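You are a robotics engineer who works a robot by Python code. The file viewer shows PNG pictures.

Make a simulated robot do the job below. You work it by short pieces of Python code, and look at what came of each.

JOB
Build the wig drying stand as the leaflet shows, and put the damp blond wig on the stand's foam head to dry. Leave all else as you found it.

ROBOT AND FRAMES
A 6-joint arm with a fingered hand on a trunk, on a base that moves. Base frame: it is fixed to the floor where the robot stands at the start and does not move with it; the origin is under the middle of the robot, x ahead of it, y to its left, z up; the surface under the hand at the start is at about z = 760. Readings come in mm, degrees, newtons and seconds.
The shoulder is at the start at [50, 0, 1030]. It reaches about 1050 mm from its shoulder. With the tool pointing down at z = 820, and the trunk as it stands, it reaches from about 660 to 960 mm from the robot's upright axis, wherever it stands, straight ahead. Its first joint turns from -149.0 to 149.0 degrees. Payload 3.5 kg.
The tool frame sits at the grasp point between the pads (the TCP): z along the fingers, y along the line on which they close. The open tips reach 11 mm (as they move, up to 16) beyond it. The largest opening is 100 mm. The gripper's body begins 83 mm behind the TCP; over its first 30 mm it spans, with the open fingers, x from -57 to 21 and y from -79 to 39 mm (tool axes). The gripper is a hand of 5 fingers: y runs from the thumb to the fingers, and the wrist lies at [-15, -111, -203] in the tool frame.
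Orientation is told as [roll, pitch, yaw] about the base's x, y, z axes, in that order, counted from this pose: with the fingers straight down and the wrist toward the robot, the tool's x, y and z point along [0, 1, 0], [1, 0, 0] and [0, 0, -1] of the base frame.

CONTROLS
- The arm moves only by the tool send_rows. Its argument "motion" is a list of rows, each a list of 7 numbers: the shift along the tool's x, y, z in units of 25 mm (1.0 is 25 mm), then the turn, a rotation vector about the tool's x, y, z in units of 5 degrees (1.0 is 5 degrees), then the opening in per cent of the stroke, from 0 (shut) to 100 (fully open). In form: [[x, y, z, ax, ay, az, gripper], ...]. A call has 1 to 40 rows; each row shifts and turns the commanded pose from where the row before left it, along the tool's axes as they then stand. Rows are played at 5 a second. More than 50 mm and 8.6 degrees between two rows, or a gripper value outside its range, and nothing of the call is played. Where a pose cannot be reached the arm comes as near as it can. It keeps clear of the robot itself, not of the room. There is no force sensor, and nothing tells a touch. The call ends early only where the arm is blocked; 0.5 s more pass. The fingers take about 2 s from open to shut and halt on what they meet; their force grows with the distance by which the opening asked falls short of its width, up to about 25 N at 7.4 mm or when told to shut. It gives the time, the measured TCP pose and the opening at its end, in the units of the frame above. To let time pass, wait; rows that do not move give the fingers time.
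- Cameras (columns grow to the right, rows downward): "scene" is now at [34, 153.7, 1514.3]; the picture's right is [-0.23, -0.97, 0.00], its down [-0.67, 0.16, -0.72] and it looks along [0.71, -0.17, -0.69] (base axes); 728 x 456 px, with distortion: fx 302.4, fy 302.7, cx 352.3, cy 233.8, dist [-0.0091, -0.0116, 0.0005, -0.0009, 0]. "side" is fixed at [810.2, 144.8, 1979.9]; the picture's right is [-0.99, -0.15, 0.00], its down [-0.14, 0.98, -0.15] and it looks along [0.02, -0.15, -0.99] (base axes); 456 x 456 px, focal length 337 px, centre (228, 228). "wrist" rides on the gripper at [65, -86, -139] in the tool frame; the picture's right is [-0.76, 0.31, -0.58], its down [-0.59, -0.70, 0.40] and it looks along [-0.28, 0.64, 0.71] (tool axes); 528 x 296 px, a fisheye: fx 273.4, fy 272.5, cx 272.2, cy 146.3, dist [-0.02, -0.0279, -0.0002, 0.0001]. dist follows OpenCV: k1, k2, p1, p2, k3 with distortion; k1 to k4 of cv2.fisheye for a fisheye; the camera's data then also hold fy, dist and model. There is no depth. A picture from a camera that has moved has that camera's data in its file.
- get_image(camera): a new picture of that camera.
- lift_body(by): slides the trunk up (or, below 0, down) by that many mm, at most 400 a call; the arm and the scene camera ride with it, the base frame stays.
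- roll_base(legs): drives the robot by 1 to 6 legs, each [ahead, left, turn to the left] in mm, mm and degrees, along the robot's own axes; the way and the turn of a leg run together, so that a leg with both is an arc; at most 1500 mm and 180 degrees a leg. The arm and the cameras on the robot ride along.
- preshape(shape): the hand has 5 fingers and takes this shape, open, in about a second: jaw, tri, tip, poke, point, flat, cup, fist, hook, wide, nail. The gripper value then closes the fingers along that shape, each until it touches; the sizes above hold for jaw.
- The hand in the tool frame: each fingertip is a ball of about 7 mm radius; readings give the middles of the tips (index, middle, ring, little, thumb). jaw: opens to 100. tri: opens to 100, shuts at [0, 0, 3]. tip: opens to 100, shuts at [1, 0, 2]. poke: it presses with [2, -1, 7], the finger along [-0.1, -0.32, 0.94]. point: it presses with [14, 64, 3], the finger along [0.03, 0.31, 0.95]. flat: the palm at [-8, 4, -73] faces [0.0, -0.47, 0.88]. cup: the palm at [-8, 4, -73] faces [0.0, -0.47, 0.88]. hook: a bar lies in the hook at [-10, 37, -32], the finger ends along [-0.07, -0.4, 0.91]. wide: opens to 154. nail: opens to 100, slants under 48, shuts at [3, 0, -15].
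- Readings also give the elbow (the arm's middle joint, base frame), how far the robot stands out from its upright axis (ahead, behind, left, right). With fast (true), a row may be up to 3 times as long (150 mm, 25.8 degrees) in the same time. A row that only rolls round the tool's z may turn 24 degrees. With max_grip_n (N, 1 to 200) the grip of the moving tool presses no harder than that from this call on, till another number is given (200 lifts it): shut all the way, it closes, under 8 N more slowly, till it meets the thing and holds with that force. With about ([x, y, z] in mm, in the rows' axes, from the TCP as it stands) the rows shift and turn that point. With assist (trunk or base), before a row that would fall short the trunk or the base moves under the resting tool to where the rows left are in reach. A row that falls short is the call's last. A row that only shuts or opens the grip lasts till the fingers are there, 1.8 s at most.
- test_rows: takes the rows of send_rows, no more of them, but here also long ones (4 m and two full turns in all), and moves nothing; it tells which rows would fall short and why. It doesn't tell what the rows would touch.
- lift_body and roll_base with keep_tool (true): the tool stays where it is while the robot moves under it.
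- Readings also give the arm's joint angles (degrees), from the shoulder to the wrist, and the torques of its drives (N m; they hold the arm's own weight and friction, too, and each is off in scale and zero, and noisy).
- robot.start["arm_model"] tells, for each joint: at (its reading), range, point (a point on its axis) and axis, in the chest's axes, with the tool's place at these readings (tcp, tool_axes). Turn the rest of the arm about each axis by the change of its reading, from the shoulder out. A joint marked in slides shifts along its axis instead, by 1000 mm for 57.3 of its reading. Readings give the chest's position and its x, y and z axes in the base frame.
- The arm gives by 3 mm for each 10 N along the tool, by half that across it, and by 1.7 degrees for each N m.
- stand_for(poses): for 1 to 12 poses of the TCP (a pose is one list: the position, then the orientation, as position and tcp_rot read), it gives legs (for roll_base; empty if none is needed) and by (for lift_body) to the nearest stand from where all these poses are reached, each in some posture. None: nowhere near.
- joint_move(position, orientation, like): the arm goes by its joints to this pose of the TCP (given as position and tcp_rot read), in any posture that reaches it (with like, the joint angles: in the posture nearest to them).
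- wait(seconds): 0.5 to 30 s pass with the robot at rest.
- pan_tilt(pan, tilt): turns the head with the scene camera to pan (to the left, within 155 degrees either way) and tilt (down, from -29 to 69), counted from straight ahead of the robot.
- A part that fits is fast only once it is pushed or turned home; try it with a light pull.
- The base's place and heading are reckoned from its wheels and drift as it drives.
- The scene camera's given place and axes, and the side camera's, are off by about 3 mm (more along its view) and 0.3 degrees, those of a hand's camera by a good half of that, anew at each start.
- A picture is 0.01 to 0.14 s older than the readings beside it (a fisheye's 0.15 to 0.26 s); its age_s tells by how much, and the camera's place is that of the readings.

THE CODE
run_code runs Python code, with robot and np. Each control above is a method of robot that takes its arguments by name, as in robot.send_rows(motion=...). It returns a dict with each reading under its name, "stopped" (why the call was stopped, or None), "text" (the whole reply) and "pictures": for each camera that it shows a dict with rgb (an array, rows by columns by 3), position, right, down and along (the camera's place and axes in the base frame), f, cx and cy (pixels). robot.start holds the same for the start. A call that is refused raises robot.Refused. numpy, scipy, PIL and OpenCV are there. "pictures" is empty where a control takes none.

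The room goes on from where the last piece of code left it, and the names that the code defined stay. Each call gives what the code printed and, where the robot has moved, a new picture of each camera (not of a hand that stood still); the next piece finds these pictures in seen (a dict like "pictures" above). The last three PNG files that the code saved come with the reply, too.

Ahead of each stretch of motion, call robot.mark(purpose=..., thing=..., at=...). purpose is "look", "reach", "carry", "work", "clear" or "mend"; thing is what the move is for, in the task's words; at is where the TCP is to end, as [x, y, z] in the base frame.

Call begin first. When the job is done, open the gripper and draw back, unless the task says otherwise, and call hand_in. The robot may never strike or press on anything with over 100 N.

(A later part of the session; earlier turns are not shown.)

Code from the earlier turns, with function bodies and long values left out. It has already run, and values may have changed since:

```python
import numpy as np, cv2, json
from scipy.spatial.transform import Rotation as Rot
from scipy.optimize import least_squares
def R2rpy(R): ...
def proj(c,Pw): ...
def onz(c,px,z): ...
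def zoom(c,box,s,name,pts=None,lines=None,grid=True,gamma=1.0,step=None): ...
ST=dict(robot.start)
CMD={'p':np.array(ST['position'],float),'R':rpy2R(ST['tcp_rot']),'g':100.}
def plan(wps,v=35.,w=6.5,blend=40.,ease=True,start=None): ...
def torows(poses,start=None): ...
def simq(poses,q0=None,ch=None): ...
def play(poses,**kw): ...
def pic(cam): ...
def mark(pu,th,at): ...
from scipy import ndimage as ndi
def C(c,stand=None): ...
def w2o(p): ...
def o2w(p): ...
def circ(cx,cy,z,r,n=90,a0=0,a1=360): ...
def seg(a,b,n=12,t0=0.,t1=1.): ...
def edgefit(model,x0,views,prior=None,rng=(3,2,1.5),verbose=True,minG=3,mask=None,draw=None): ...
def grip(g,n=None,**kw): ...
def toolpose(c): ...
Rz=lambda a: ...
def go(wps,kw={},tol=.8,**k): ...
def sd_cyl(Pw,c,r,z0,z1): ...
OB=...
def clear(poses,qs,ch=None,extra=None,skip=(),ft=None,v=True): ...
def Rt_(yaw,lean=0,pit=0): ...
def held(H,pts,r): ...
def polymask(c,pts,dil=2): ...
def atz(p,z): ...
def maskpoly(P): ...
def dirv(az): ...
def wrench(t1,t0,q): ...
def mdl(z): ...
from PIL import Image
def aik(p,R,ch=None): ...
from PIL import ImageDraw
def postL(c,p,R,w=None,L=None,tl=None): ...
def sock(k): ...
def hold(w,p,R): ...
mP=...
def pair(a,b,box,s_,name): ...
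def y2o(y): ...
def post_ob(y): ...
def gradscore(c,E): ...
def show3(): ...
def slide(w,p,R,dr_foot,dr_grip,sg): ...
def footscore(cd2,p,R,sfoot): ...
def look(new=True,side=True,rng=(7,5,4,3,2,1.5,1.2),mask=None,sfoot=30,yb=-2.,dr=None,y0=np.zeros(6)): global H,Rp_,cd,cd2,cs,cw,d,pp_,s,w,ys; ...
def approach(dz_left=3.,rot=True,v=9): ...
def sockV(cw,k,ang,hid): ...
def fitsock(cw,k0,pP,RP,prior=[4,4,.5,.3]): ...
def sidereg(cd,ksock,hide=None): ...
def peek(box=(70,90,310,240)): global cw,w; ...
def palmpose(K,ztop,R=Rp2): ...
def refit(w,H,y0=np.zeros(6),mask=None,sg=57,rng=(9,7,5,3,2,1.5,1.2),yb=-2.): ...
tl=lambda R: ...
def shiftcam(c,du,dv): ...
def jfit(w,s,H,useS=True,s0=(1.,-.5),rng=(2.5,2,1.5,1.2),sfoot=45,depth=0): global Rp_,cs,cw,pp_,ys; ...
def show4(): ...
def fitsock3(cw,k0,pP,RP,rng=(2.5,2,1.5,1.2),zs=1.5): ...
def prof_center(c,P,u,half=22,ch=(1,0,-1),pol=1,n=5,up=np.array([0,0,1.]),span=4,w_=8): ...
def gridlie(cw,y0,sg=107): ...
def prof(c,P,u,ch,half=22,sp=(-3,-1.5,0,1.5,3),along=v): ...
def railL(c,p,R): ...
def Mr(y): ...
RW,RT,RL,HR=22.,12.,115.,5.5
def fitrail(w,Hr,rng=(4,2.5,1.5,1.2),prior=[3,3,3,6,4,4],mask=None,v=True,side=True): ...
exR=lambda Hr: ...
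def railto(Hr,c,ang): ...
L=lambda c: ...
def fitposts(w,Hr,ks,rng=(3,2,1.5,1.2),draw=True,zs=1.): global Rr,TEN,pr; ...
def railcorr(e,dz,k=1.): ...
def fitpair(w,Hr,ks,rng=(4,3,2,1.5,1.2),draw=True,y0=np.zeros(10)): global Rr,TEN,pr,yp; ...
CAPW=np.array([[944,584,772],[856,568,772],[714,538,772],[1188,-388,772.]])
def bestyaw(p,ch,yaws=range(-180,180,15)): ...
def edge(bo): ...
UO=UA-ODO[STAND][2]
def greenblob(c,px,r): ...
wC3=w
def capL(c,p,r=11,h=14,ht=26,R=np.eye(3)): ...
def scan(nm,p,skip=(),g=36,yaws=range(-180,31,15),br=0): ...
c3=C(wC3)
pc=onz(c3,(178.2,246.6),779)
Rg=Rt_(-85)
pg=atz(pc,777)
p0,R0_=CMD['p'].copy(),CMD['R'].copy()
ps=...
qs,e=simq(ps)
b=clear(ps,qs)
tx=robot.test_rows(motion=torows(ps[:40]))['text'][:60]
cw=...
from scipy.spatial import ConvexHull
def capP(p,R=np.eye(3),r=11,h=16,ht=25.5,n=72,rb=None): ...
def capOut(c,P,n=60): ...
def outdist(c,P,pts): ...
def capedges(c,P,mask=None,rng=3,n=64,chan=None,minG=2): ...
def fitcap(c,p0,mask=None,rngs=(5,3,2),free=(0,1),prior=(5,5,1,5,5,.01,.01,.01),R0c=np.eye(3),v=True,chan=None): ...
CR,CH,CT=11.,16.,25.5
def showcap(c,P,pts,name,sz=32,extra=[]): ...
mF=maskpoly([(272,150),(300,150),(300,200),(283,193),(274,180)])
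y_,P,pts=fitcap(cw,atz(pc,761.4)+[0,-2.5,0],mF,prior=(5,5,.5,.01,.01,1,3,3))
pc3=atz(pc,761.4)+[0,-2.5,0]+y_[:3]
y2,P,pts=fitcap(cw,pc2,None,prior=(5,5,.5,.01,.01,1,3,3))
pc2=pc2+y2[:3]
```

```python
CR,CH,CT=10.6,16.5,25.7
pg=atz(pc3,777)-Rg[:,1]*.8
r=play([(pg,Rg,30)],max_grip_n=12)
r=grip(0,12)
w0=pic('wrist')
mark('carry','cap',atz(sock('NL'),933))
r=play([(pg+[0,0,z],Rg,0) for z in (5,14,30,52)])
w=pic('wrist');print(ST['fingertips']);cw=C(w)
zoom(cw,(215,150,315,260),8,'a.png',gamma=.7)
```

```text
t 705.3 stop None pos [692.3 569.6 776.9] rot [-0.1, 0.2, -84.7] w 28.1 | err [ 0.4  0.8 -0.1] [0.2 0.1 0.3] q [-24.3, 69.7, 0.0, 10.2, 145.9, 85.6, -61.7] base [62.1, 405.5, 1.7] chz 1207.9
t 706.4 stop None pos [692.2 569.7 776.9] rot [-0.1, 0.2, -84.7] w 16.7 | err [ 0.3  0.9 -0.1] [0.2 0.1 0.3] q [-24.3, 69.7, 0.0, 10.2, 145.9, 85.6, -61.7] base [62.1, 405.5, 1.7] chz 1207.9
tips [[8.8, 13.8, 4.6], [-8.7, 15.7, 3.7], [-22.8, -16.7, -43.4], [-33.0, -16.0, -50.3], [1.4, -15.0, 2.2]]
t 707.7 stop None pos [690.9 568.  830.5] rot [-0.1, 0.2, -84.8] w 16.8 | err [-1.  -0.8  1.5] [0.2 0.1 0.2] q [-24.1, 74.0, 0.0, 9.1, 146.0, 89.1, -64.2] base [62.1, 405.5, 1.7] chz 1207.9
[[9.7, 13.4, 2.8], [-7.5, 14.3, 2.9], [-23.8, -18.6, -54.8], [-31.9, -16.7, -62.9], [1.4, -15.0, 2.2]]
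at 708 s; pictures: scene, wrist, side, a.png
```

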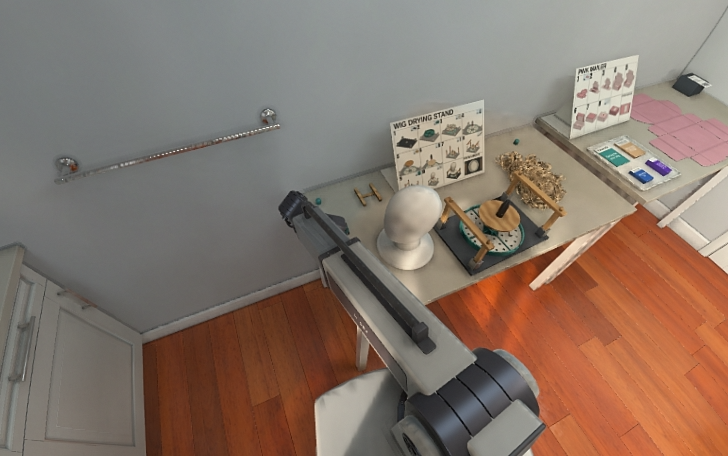

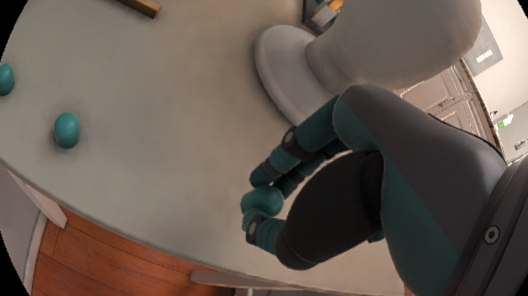

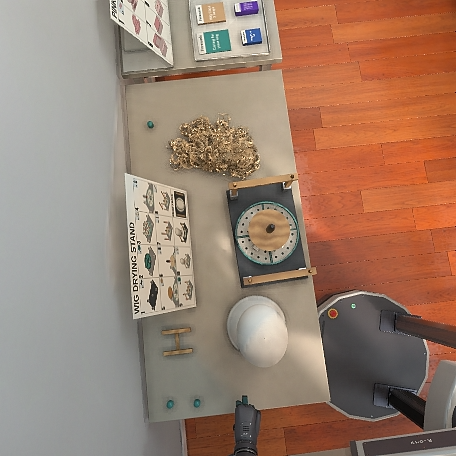

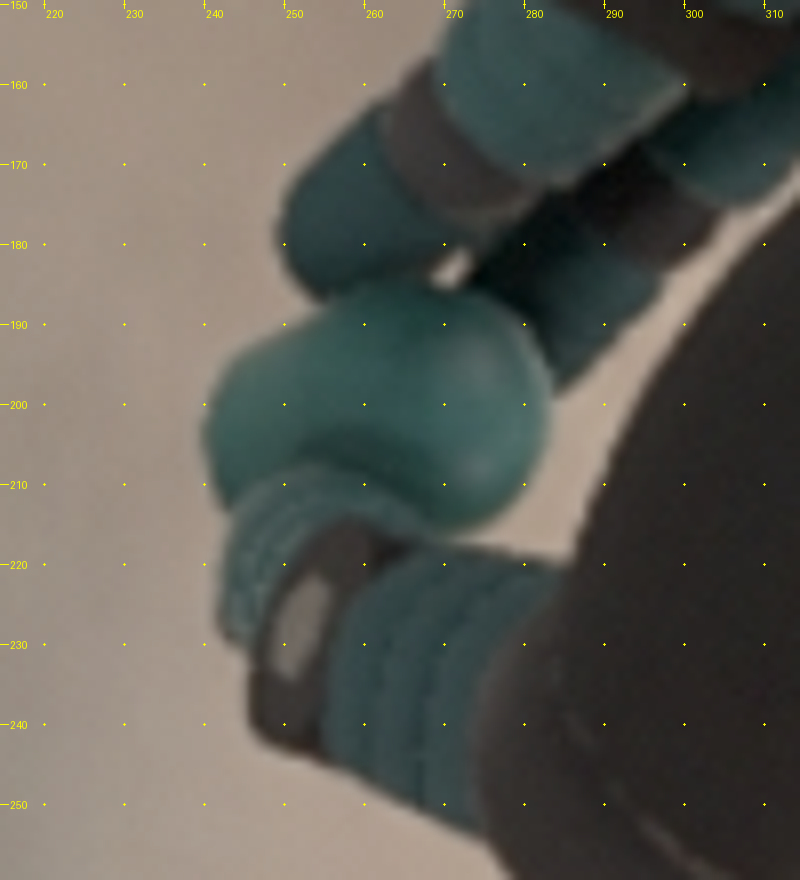

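```python
def circum(ft):
    A=np.array([ft[0][:2],ft[1][:2],ft[4][:2]],float);M=2*(A[1:]-A[0]);b=(A[1:]**2).sum(1)-(A[0]**2).sum();c=np.linalg.solve(M,b);return c,np.linalg.norm(A[0]-c)
mC=maskpoly([(252,170),(300,170),(300,203),(283,201),(272,190),(253,192)])|maskpoly([(236,210),(252,204),(268,212),(270,240),(236,240)])
def capin(w,zb=15.3,name='a.png',mask=None,rngs=(4,2.5,2)):
    cw=C(w);pt,Rt=toolpose(w);cc,rr=circum(w['st']['fingertips']);p0=pt+Rt@[cc[0],cc[1],zb];Rc=Rt@np.diag([1,-1,-1.])
    y,P,pts=fitcap(cw,p0,mC if mask is None else mask,rngs=rngs,prior=(1.5,1.5,1,4,4,.01,.01,.01),R0c=Rc)
    Hc=hold(w,p0+y[:3],Rot.from_rotvec(np.radians([y[3],y[4],0])).as_matrix()@Rc);print('circ',cc.round(1),round(rr,1),'H',Hc[0],'axis',Hc[1][:,2].round(3).tolist())
    if name:showcap(cw,P,pts,name)
    return Hc
Hc=capin(w);Hc0=capin(w0,name='b.png')
OB.pop('cap3',None)
def capto(Hc,k,yaw,dz):
    R=Rt_(yaw);a=R@Hc[1][:,2];D=Rot.align_vectors([[0,0,1.]],[a])[0].as_matrix();R=D@R
    return atz(k,928.5+dz)-R@Hc[0],R
pb,Rb=capto(Hc,sock('NL'),-120,16);print(pb,R2rpy(Rb))
```

```text
cap [-1.   1.1 -0.3  0.9 -0.  -0.   0.  -0. ] 26 med px 0.02
circ [0.4 0.7] 15.7 H [-0.5 -0.5 15.6] axis [-0.002, 0.016, -1.0]
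cap [-1.1  1.9 -5.9 13.6 -3.8 -0.   0.   0. ] 25 med px 0.03
circ [-1.4  1.1] 16.3 H [-2.3 -0.8 21.2] axis [-0.087, 0.227, -0.97]
[559.4 106.4 960.2] [  -0.1   -0.9 -120. ]
at 708 s; pictures: a.png, b.png
```

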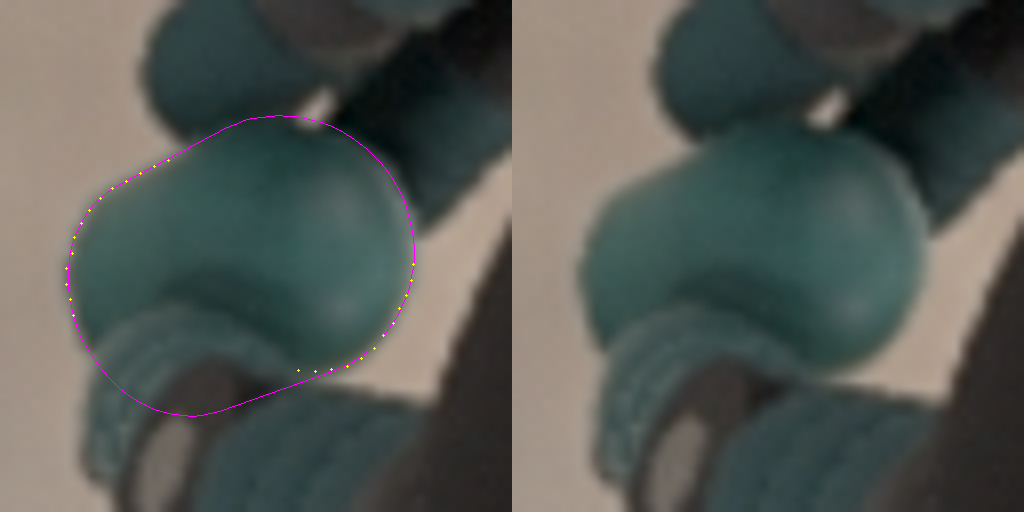

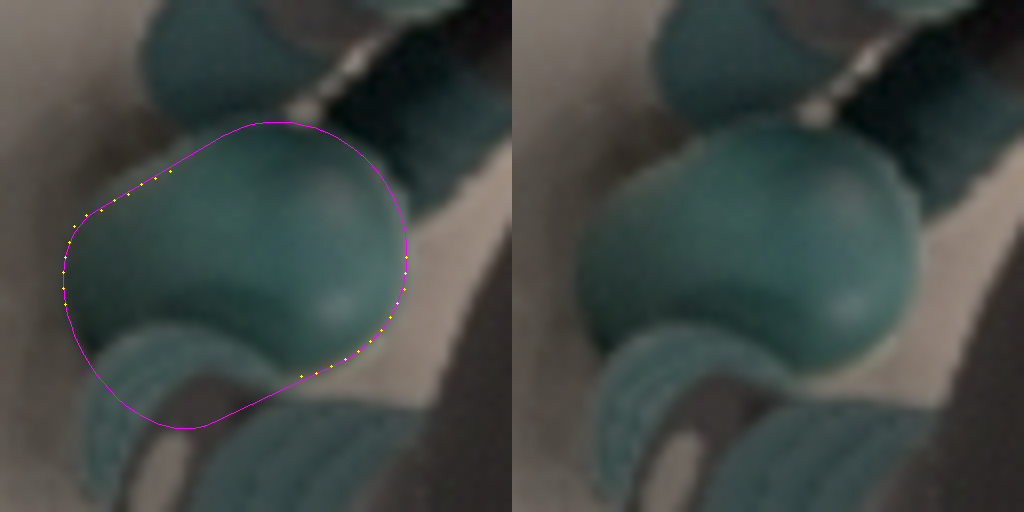

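```python
exC=lambda Hc:held(Hc,[[0,0,11]],12)
p0=CMD['p'].copy()
ps=plan([(atz(p0,985)+[-8,-10,0],Rt_(-92),0),([650,430,1078],Rt_(-102),0),([600,230,1070],Rt_(-116),0),(pb+[3,8,35],Rb,0),(pb,Rb,0)],v=46,w=6,blend=55)
qs,e=simq(ps);b=clear(ps,qs,extra=exC(Hc));tx=robot.test_rows(motion=torows(ps[:40]))['text'][:60];print(len(ps),tx,np.round(qs).min(0),np.round(qs).max(0))
if 'every row' in tx and b['head'][0]>25:
    r=play(ps)
    w=pic('wrist');cw=C(w);print(ST['fingertips']);Hc=capin(w,name=None)
    pt,Rt=toolpose(w)
    cT=(sock('FL')+sock('NL'))/2
    zoom(cw,(170,140,330,280),7,'a.png',gamma=.7,grid=False,lines=railL(cw,atz(cT,916.5),Rz(UO))+postL(cw,atz(sock('NL'),776.5),Rz(UO))+[pt+Rt@Hc[0]+circ(0,0,0,5,20)])
```

```text
clear {'head': (38, 9, 33), 'postNL': (15, 16, 33), 'railL': (24, 16, 33)}
17 every row is in reach
fingertips at the last pose, as now be [-24.  76.   0.   2. 143.  91. -82.] [ 24.  97.   0.   9. 146. 111. -64.]
t 712.1 stop None pos [558.4 109.2 960. ] rot [0.1, -0.8, -120.2] w 13.6 | err [-1.   2.8 -0.2] [-0.  -0.2 -0.2] q [23.2, 84.9, 0.0, 2.7, 142.6, 91.3, -79.9] base [62.1, 405.5, 1.7] chz 1208.3
[[9.2, 11.8, 3.1], [-8.8, 15.1, 3.7], [-23.8, -18.6, -54.8], [-31.9, -16.7, -62.9], [0.0, -15.1, 2.9]]
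cap [ 1.6  0.4 -0.7 -0.5  0.9 -0.   0.  -0. ] 24 med px 0.19
circ [-2.1  0.7] 15.9 H [-1.  -0.5 15.9] axis [0.009, -0.016, -1.0]
at 712 s; pictures: scene, wrist, side, a.png
```

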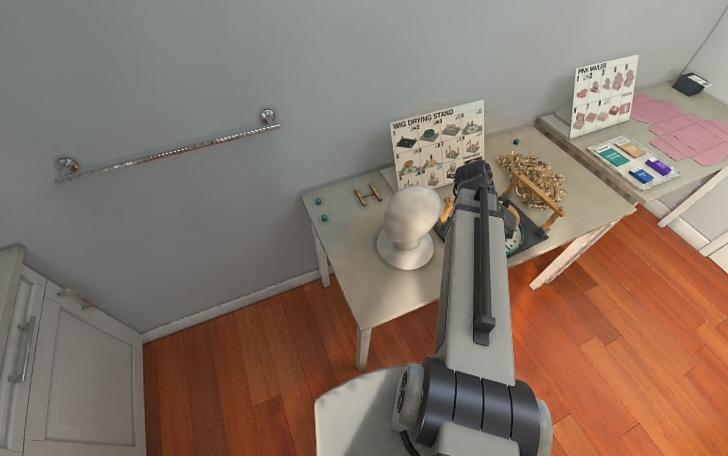

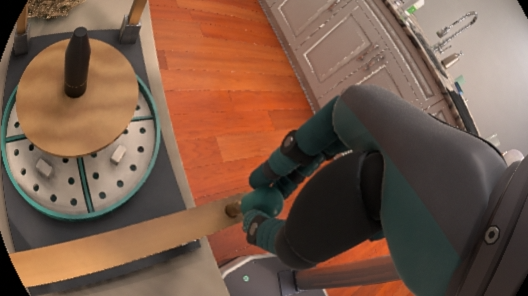

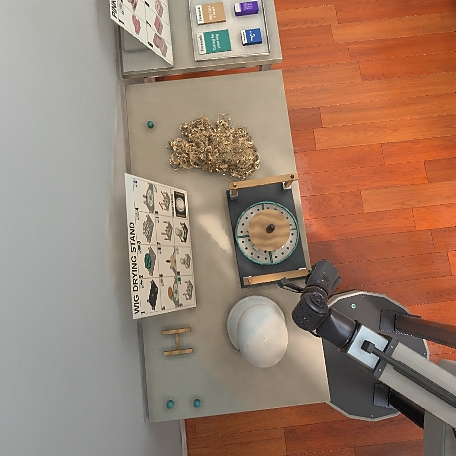

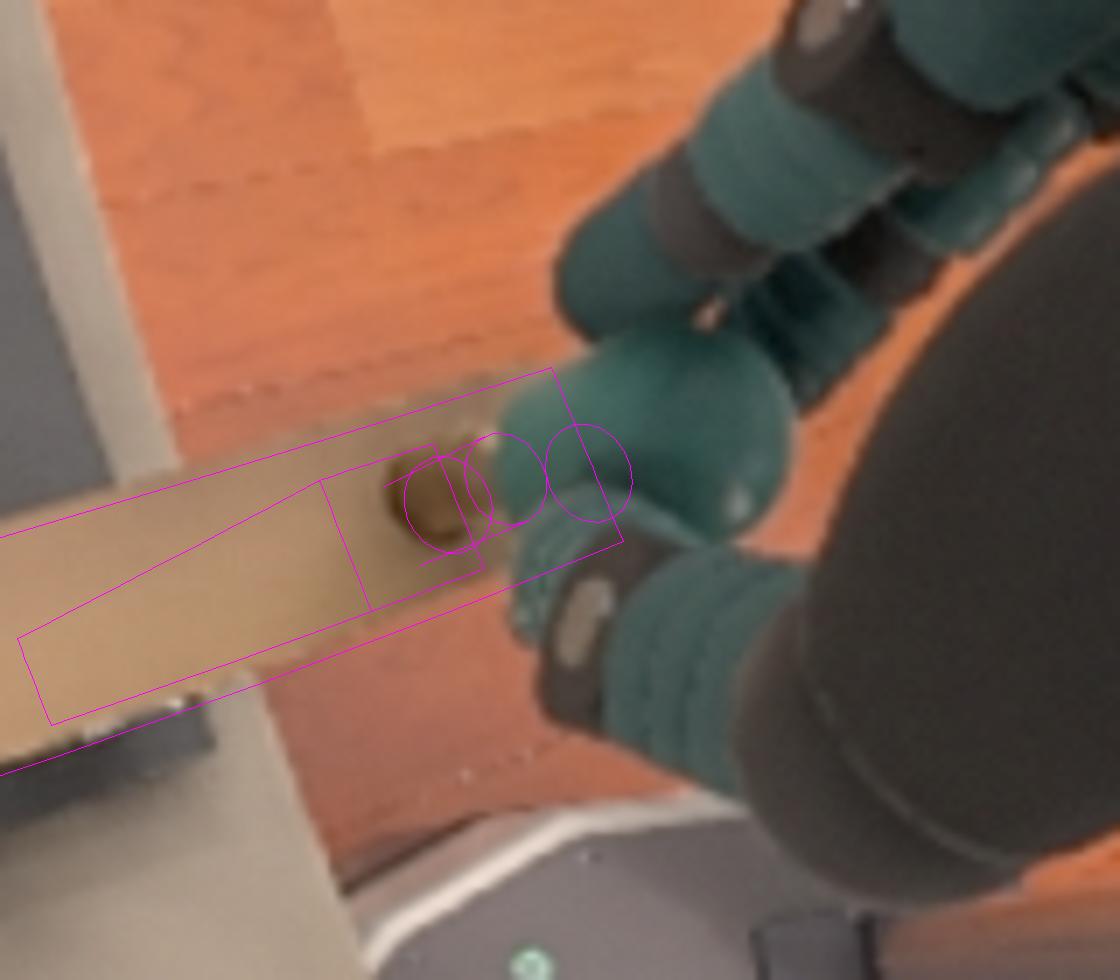

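```python
ZR=917.
def fittenon(w,k,y0=(0,0,0,0),rng=(4,3,2,1.5),name='a.png',zs=.7,v=True):
    global tn,yt
    cw=C(w);pt,Rt=toolpose(w);sg=1 if k[0]=='F' else -1;k0=atz(sock(k),ZR);pcap=pt+Rt@Hc[0]
    m=mP|polymask(cw,capP(pcap,Rt@Hc[1]),1)|maskpoly([(238,212),(252,204),(268,212),(290,260),(238,260)])|maskpoly([(246,180),(262,160),(290,160),(290,192),(250,192)])
    l=cw['position']-k0;az=np.degrees(np.arctan2(l[1],l[0]))
    def M(y):
        p=k0+y[:3];R=Rz(UO+y[3]);c_=p-R[:,0]*95*sg
        E=[c_+seg([-115,sy*11,0],[115,sy*11,0],70,.02,.98)@R.T for sy in(-1,1)]+[c_+seg([sg*115,-11,0],[sg*115,11,0],8,.15,.85)@R.T]
        out=[(e,0) for e in E]+[(p+circ(0,0,0,HR,40,az-85,az+85),0)]
        return [out]
    yt=y=edgefit(M,np.array(y0,float),[cw],prior=[3,3,zs,.5],rng=rng,mask=[m],minG=1.5,verbose=v)
    tn=k0+y[:3];e=pcap-(tn+[0,0,12]);print('cap-tenon',e.round(1))
    if name:
        q=proj(cw,tn)[0].round();box=(q[0]-30,q[1]-35,q[0]+50,q[1]+35)
        Ls=railL(cw,tn-dirv(UO+y[3])*95*sg,Rz(UO+y[3]))+[tn+circ(0,0,12,5,20),pcap+circ(0,0,0,5,20),pcap+circ(0,0,0,CR,30)]
        i1=zoom(cw,box,8,None,gamma=.7,grid=False,lines=Ls);i2=zoom(cw,box,8,None,gamma=.7,grid=False);o=Image.new('RGB',(i1.width*2,i1.height));o.paste(i1,(0,0));o.paste(i2,(i1.width,0));o.save(name)
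    return e
e=fittenon(w,'NL',y0=(2,-1,0,0))
```

```text
fit [4.08, -0.13, 2.11, 0.27] sd [0.19, 0.1, 0.36, 0.02] n 153 med px 0.12
cap-tenon [-3.8  3.4 13.6]
at 712 s; pictures: a.png
```

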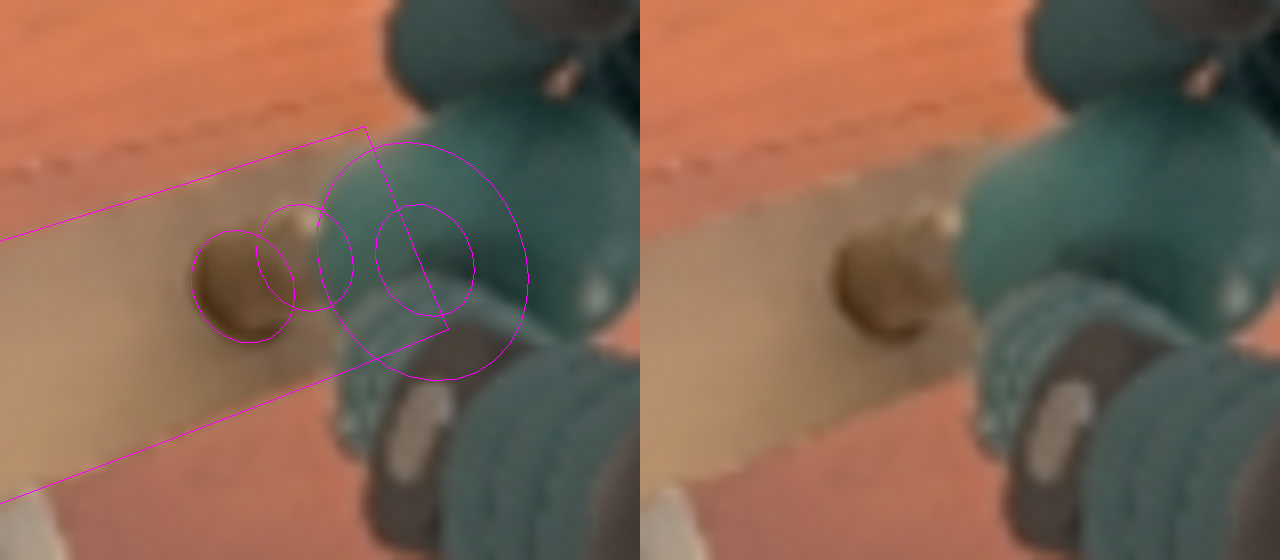

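```python
e=fittenon(w,'NL',y0=(3.2,0,1,.27),zs=.15,name=None)
mark('work','cap',atz(tn,931))
err=np.array(ST['position'])-CMD['p'];pn=CMD['p']-[e[0],e[1],e[2]-4]+np.r_[err[:2]*.6,0]
r=go([(pn,CMD['R'],0)],v=5)
w=pic('wrist');Hc=capin(w,name='b.png');e=fittenon(w,'NL',y0=(3,0,.5,.27),zs=.2)
```

```text
fit [3.99, -0.18, 1.93, 0.27] sd [0.19, 0.1, 0.36, 0.02] n 153 med px 0.11
cap-tenon [-3.7  3.4 13.8]
t 713.2 stop None pos [563.1 105.6 950.3] rot [0.0, -0.8, -120.2] w 13.6 | err [ 0.6  1.  -0. ] [ 0.  -0.1 -0.2] q [23.5, 83.8, 0.0, 3.1, 142.6, 90.4, -79.5] base [62.1, 405.5, 1.7] chz 1208.3
cap [ 1.8  0.6 -0.6  0.1 -0.2 -0.   0.  -0. ] 24 med px 0.03
circ [-2.1  0.7] 15.9 H [-0.9 -0.8 15.9] axis [-0.002, 0.002, -1.0]
fit [4.15, -0.78, 1.31, 0.28] sd [0.19, 0.1, 0.32, 0.02] n 128 med px 0.09
cap-tenon [0.8 0.4 4.7]
at 713 s; pictures: scene, wrist, side, b.png, a.png
```

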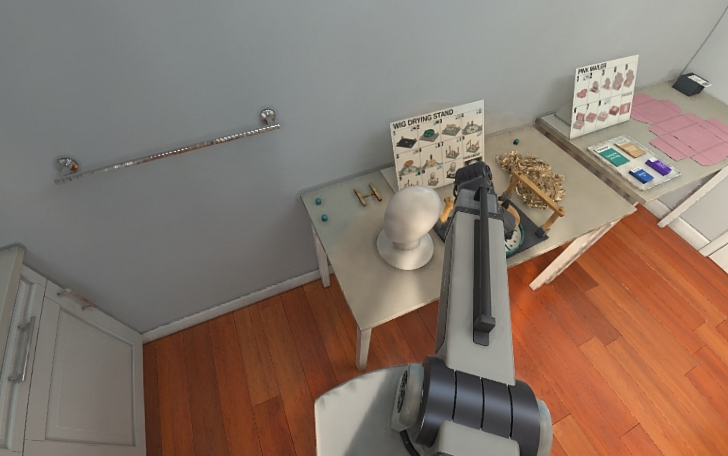

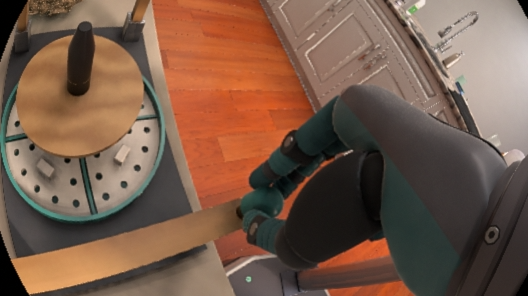

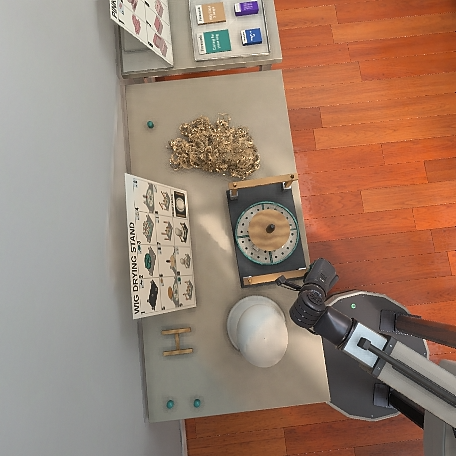

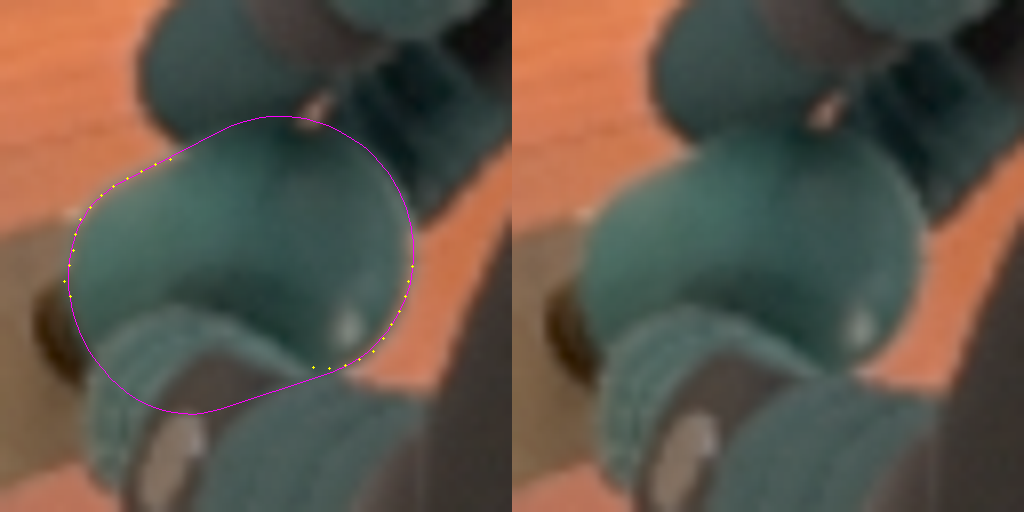

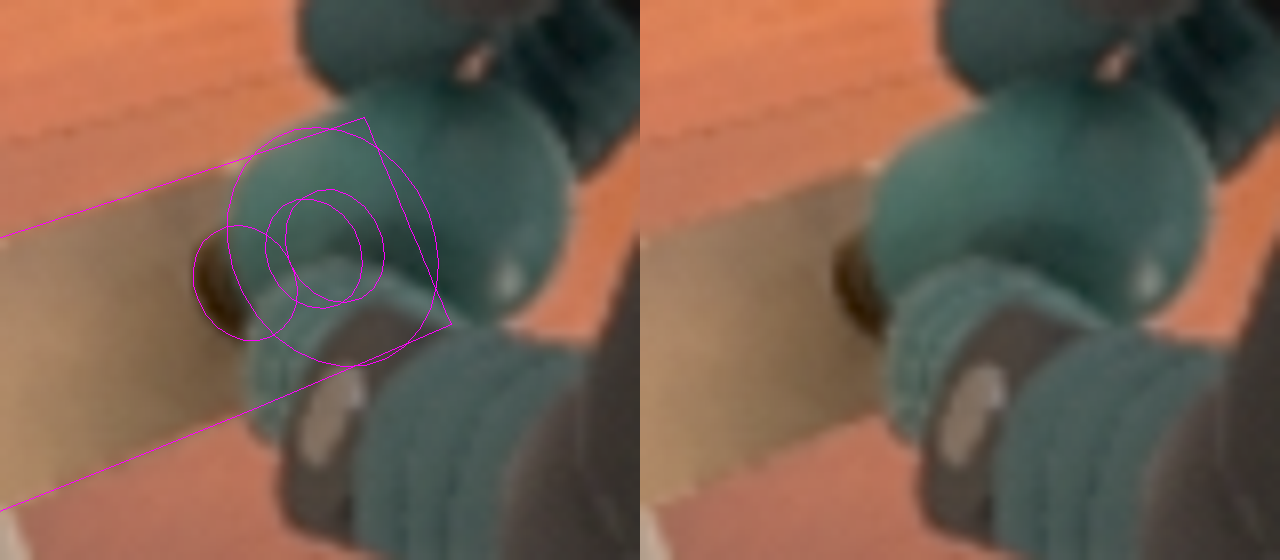

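```python
p0=CMD['p']+[-.9,-.4,0];Rn=CMD['R'].copy();t0=ST['joint torques'] if 'joint torques' in ST else None
print([k for k in ST.keys()])
r=play([(p0+[0,0,z],Rn,0) for z in (-1.5,-4,-6.5,-9,-12)])
wp=w;w=pic('wrist');print(ST['fingertips']);Hc=capin(w,name=None);e=fittenon(w,'NL',y0=yt,zs=.5)
```

```text
['stopped', 'text', 'time_s', 'position', 'tcp_rot', 'gripper_width', 'shape', 'fingertips', 'joint angles', 'joint torques', 'elbow', 'trunk travel left (down, up)', 'robot x, y, heading', 'stands out', 'chest position', 'chest axes', 'head pan, tilt', 'pictures', 'arm_model', "joints allow a turn about the tool's z of", 'out of reach, approached as far as the arm can', 'stopped in row 4']
t 714.6 stop None pos [560.1 104.3 938. ] rot [0.1, -0.7, -120.2] w 14.2 | err [-1.5  0.1 -0.3] [ 0.1 -0.3 -0.2] q [23.7, 82.5, 0.0, 3.1, 142.6, 89.1, -78.8] base [62.1, 405.5, 1.7] chz 1208.3
[[9.2, 11.8, 3.1], [-8.1, 13.9, 2.9], [-23.8, -18.6, -54.8], [-31.9, -16.7, -62.9], [1.0, -15.0, 2.6]]
cap [ 0.3  0.9 -0.8  0.3  0.5 -0.   0.  -0. ] 22 med px 0.13
circ [-1.   0.3] 15.4 H [-1.1 -0.7 16.1] axis [0.01, 0.001, -1.0]
fit [4.39, -1.47, 0.04, 0.35] sd [2.84, 1.03, 0.31, 0.03] n 93 med px 0.15
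cap-tenon [-2.9 -1.8 -8.1]
at 715 s; pictures: scene, wrist, side, a.png
```

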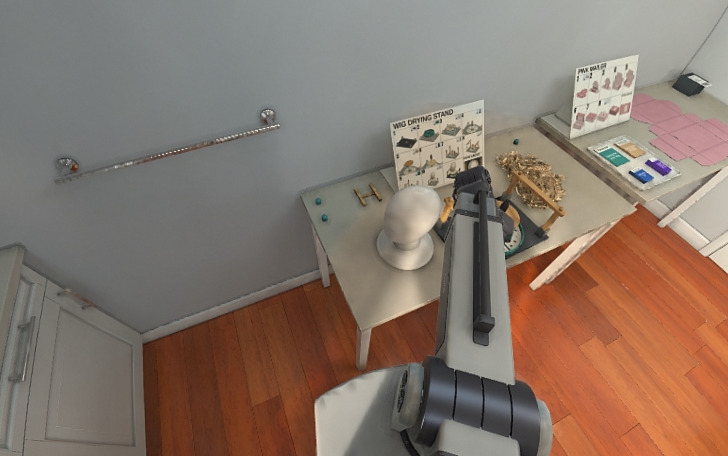

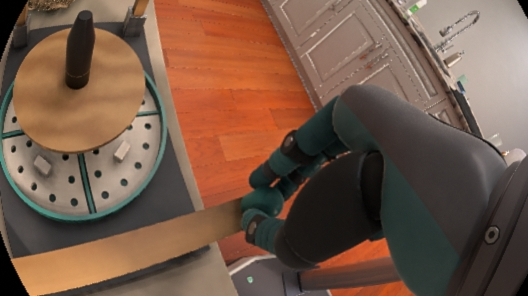

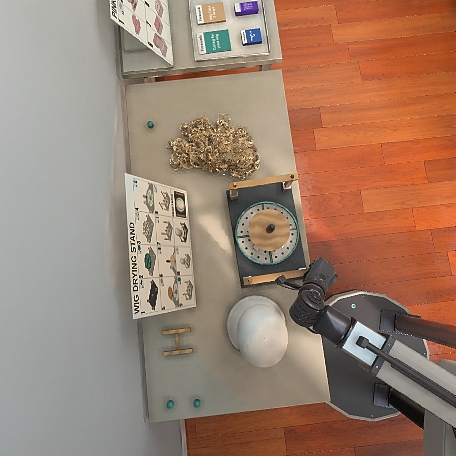

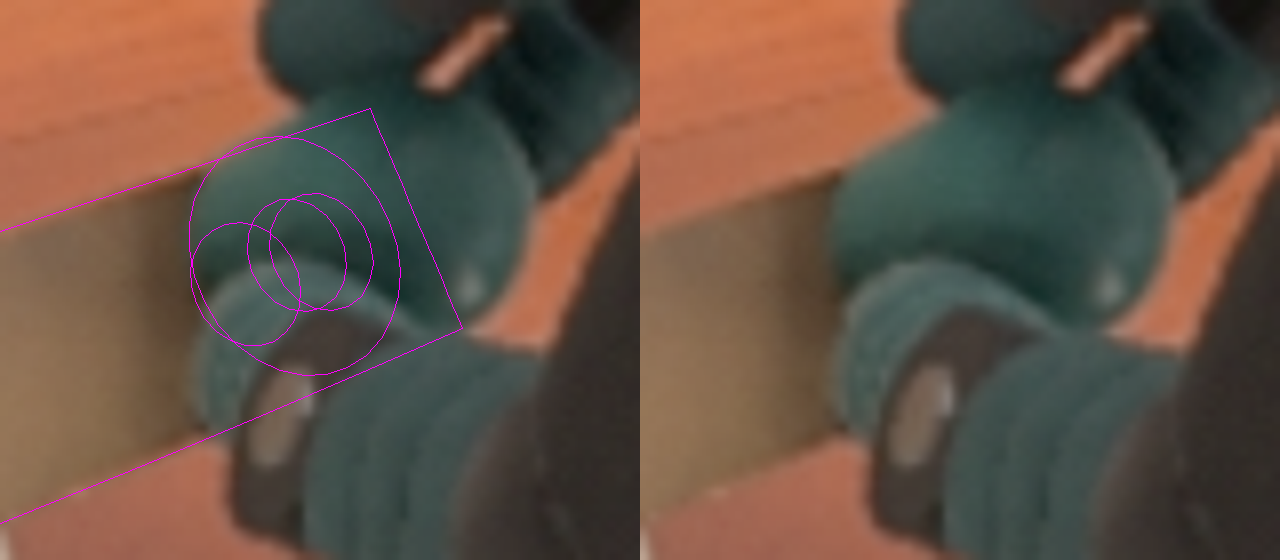

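```python
t0=np.array(ST['joint torques']);p0=CMD['p'].copy()
r=play([(p0+[0,0,z],Rn,0) for z in (0,-2.5,-5,-7.5,-10,-11)],max_grip_n=22)
wp=w;w=pic('wrist');print(ST['fingertips']);Hc=capin(w,name='b.png');pt,Rt=toolpose(w);print('cap bottom',pt+Rt@Hc[0]);print(wrench(np.array(ST['joint torques']),t0,ST['joint angles']))
pair(wp,w,(215,160,315,260),6,'a.png')
```

```text
t 716.1 stop None pos [562.8 105.  931.2] rot [0.1, -0.8, -120.2] w 11.9 | err [1.2 0.8 3.9] [-0.  -0.2 -0.2] q [23.5, 81.7, 0.0, 3.2, 142.6, 88.6, -78.3] base [62.1, 405.5, 1.7] chz 1209.5
[[8.0, 11.2, 3.9], [-8.1, 13.9, 2.9], [-22.2, -18.7, -54.5], [-31.9, -16.7, -62.9], [-0.9, -13.3, 2.3]]
cap [ 0.7  0.2 -0.2  1.  -4.7 -0.   0.  -0. ] 22 med px 0.25
circ [-2.  1.] 14.3 H [-1.5  0.4 15.5] axis [-0.061, 0.056, -0.997]
cap bottom [560.8 104.8 914.8]
[-0.  -1.1 10.6  0.1 -0.1  0.1]
at 716 s; pictures: scene, wrist, side, b.png, a.png
```

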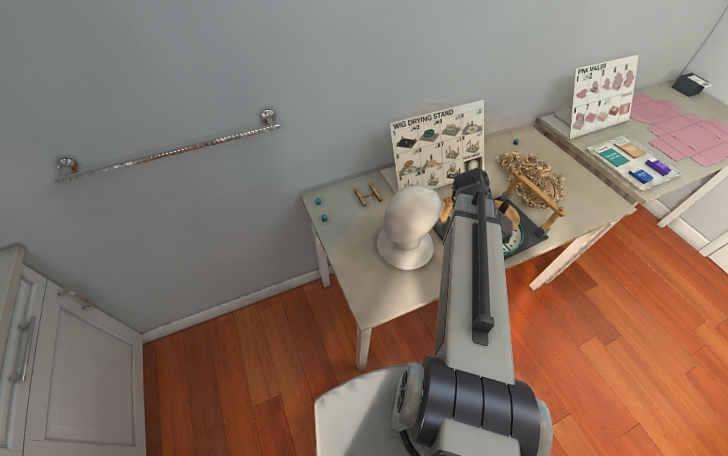

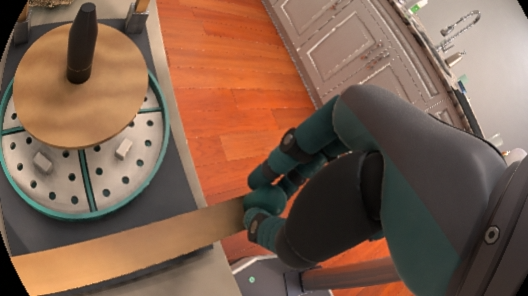

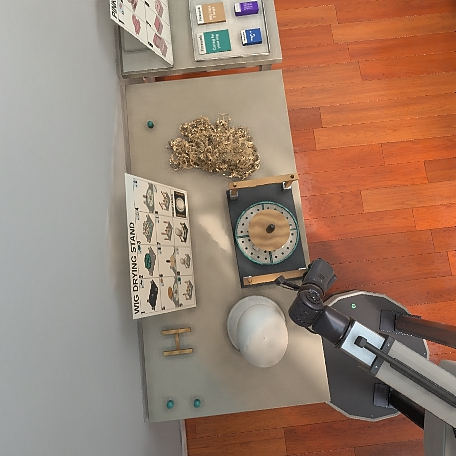

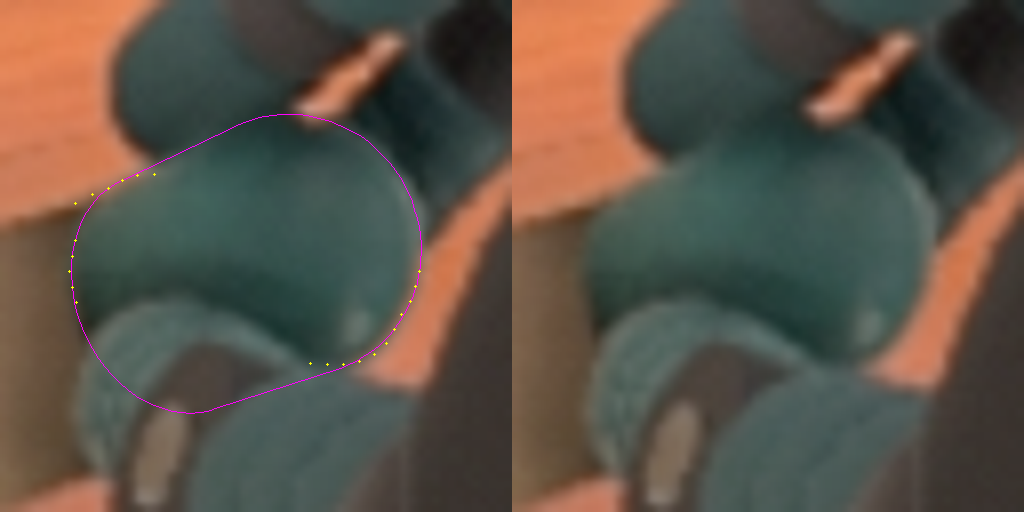

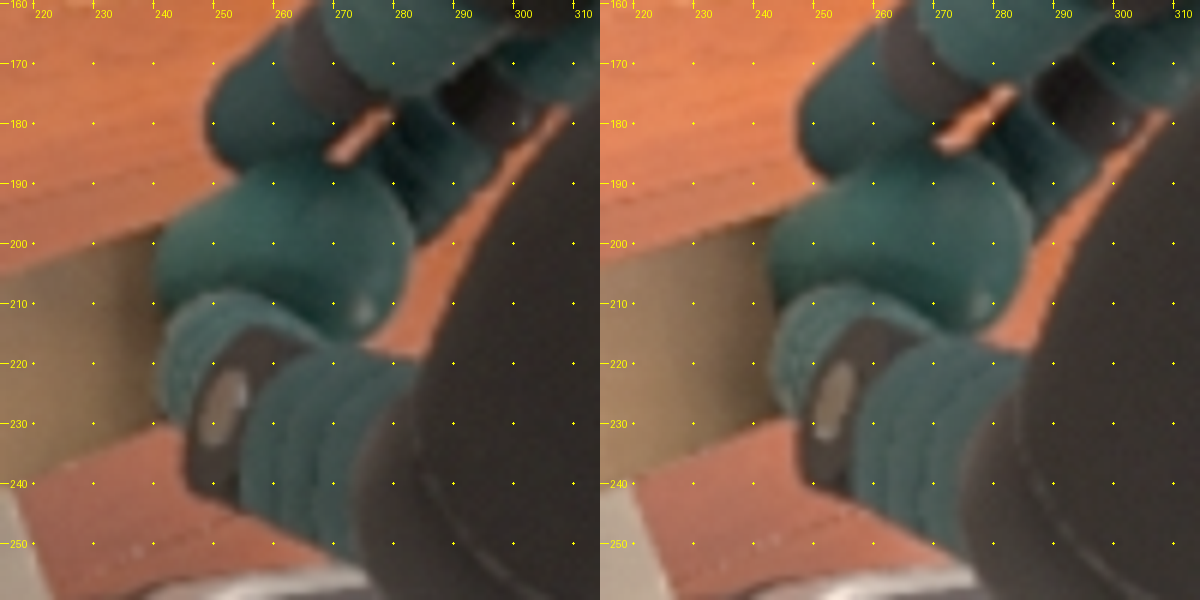

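```python
wS=w;zS=ST['position'][2];t1=np.array(ST['joint torques'])
r=play([(p0+[0,0,z],Rn,0) for z in (-7,-4,-1.5)],max_grip_n=12)
w=pic('wrist');s=pic('scene');d=pic('side');print(ST['fingertips']);Hc=capin(w,name=None);pt,Rt=toolpose(w);print('cap bottom',pt+Rt@Hc[0]);print(wrench(np.array(ST['joint torques']),t0,ST['joint angles']))
pair(wS,w,(150,170,300,280),4.5,'a.png')
def railz(w,k='NL'):
    cw=C(w);pt,Rt=toolpose(w);sg=1 if k[0]=='F' else -1;k0=atz(tn,ZR)
    m=mP|maskpoly([(236,180),(262,160),(290,160),(290,260),(236,260)])
    def M(y):
        p=k0+[0,y[0],y[1]];R=Rz(UO+y[2])@Rot.from_euler('y',-sg*np.arctan((y[1]-y[3])/190)).as_matrix();c_=p-R[:,0]*95*sg
        return [[(c_+seg([-115,sy*11,0],[115,sy*11,0],70,.02,.98)@R.T,0) for sy in(-1,1)]]
    return edgefit(M,np.zeros(4),[cw],prior=[5,10,1,10],rng=(3,2,1.5),mask=[m],minG=1.5)
railz(wp);railz(wS);railz(w)
```

```text
t 717.2 stop None pos [563.7 103.1 936.5] rot [0.1, -0.7, -120.2] w 13.3 | err [ 2.1 -1.1 -0.3] [ 0.1 -0.3 -0.2] q [23.6, 82.3, 0.0, 3.2, 142.7, 89.0, -78.6] base [62.1, 405.5, 1.7] chz 1208.9
[[8.9, 11.9, 2.6], [-9.2, 14.4, 3.8], [-22.2, -18.7, -54.5], [-31.9, -16.7, -62.9], [0.4, -13.9, 3.2]]
cap [ 0.8  0.7 -0.5  0.5 -2.5 -0.   0.  -0. ] 22 med px 0.23
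circ [-1.8  1.1] 15.2 H [-1.5  0.1 15.8] axis [-0.033, 0.029, -0.999]
cap bottom [560.6 104.4 919.8]
[ 0.3  0.4  0.3  0.1 -0.  -0. ]
fit [-0.06, -1.11, 0.39, 1.1] sd [0.07, 0.83, 0.04, 0.88] n 90 med px 0.12
fit [1.31, -0.63, 0.31, 1.23] sd [0.08, 0.83, 0.04, 0.82] n 87 med px 0.09
fit [0.8, 2.67, 0.44, 2.41] sd [0.07, 0.79, 0.04, 0.84] n 87 med px 0.12
at 717 s; pictures: scene, wrist, side, a.png
```

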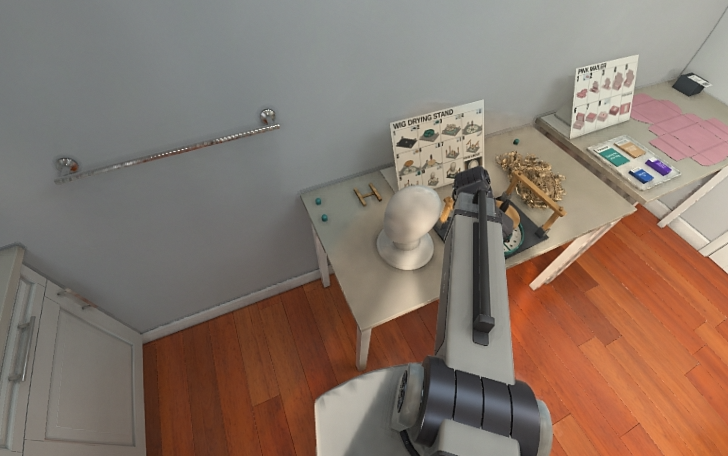

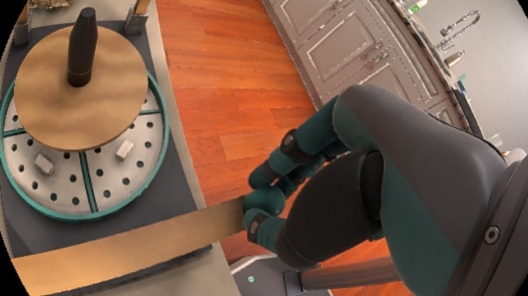

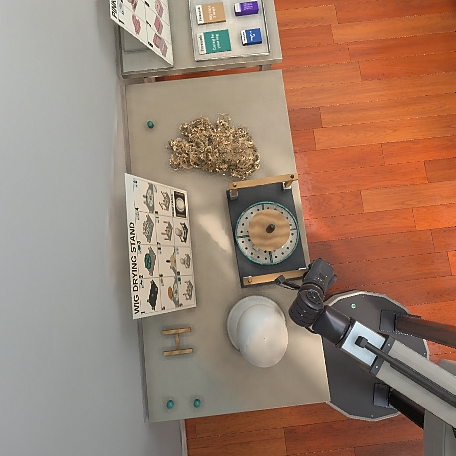

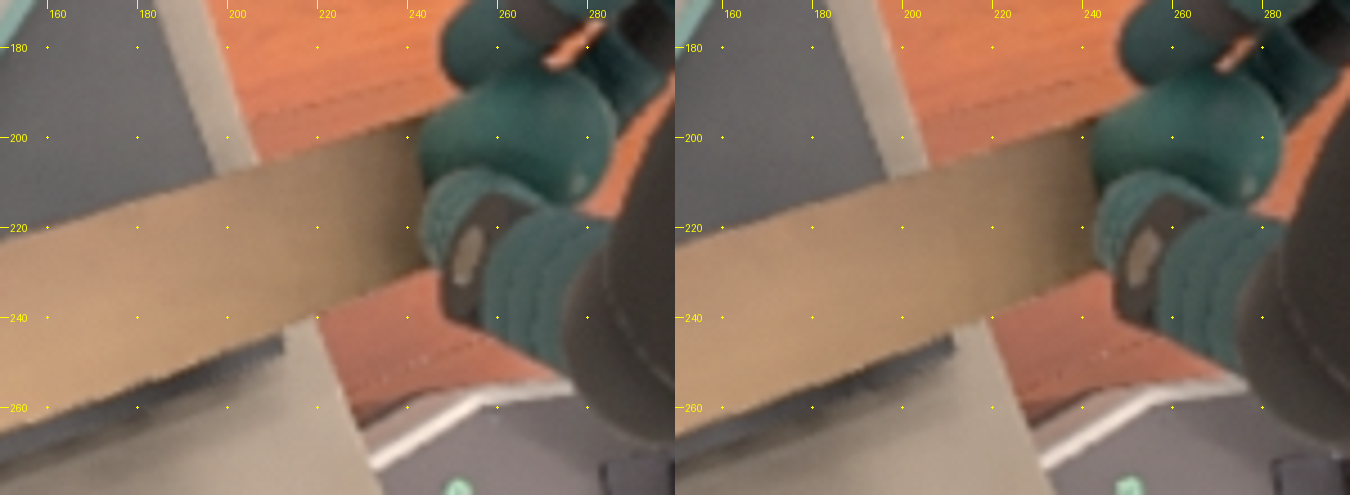

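```python
def widths(w,cols):
    im=ndi.gaussian_filter(w['rgb'].astype(float),(.6,1.5,0));out=[]
    for x in cols:
        y0=221-(x-160)*.31;y1=261-(x-160)*.385;res=[]
        for yy in (y0,y1):
            ys_=np.arange(yy-5,yy+5,.1);v_=np.stack([ndi.map_coordinates(im[...,k],[ys_,np.full_like(ys_,x)],order=3) for k in range(3)],1)
            g=np.linalg.norm(np.gradient(v_,axis=0),axis=1)**2;g=np.clip(g-.4*g.max(),0,None);res.append((g*ys_).sum()/g.sum())
        out.append(res[1]-res[0])
    return np.array(out)
cols=[60,80,100,120,140,222,226,230,234]
for a in (wp,wS,w):print(round(a['position'][2],1),widths(a,cols).round(2).tolist())
for a in (wp,wS,w):
    g=a['rgb'].astype(float).mean(2);print([round(g[int(222-(x-220)*.35)-4:int(222-(x-220)*.35)+3,x].mean()/g[228:236,188:196].mean(),2) for x in (205,215,225,230,235,238,240)])
```

```text
1074.9 [46.3, 51.04, 42.51, 41.82, 41.37, 35.98, 34.82, 34.86, 34.52]
1068.1 [47.77, 53.0, 44.08, 43.67, 42.36, 38.42, 36.42, 36.64, 36.23]
1073.4 [46.71, 51.59, 43.33, 43.22, 41.98, 36.6, 36.05, 36.24, 35.52]
[np.float64(0.95), np.float64(0.84), np.float64(0.74), np.float64(0.67), np.float64(0.47), np.float64(0.38), np.float64(0.35)]
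[np.float64(0.95), np.float64(0.87), np.float64(0.76), np.float64(0.65), np.float64(0.53), np.float64(0.45), np.float64(0.41)]
[np.float64(0.93), np.float64(0.84), np.float64(0.74), np.float64(0.63), np.float64(0.5), np.float64(0.43), np.float64(0.4)]
at 717 s; pictures: none, as the robot has not moved
```

```python
w1=w
r=play([(p0+[0,0,z],Rn,0) for z in (1,3.5)])
w=pic('wrist');print(ST['fingertips']);print(wrench(np.array(ST['joint torques']),t0,ST['joint angles']))
print(round(w['position'][2],1),widths(w,cols).round(2).tolist());railz(w)
pair(w1,w,(150,170,300,280),4.5,'a.png')
```

```text
t 718.1 stop None pos [562.4 104.2 940.9] rot [0.1, -0.7, -120.2] w 13.9 | err [ 0.8 -0.  -0.9] [ 0.1 -0.3 -0.2] q [23.6, 82.8, 0.0, 3.1, 142.7, 89.4, -79.0] base [62.1, 405.5, 1.7] chz 1208.9
[[8.2, 12.0, 2.9], [-8.9, 14.2, 3.9], [-22.2, -18.7, -54.5], [-31.9, -16.7, -62.9], [0.4, -13.9, 3.2]]
[ 0.1 -0.3 -1.6  0.  -0.1  0.1]
1078.5 [46.01, 50.91, 43.31, 42.75, 42.33, 37.22, 37.38, 36.07, 35.78]
fit [1.33, 8.81, 0.36, 4.54] sd [0.07, 0.83, 0.04, 0.89] n 86 med px 0.09
at 718 s; pictures: scene, wrist, side, a.png
```

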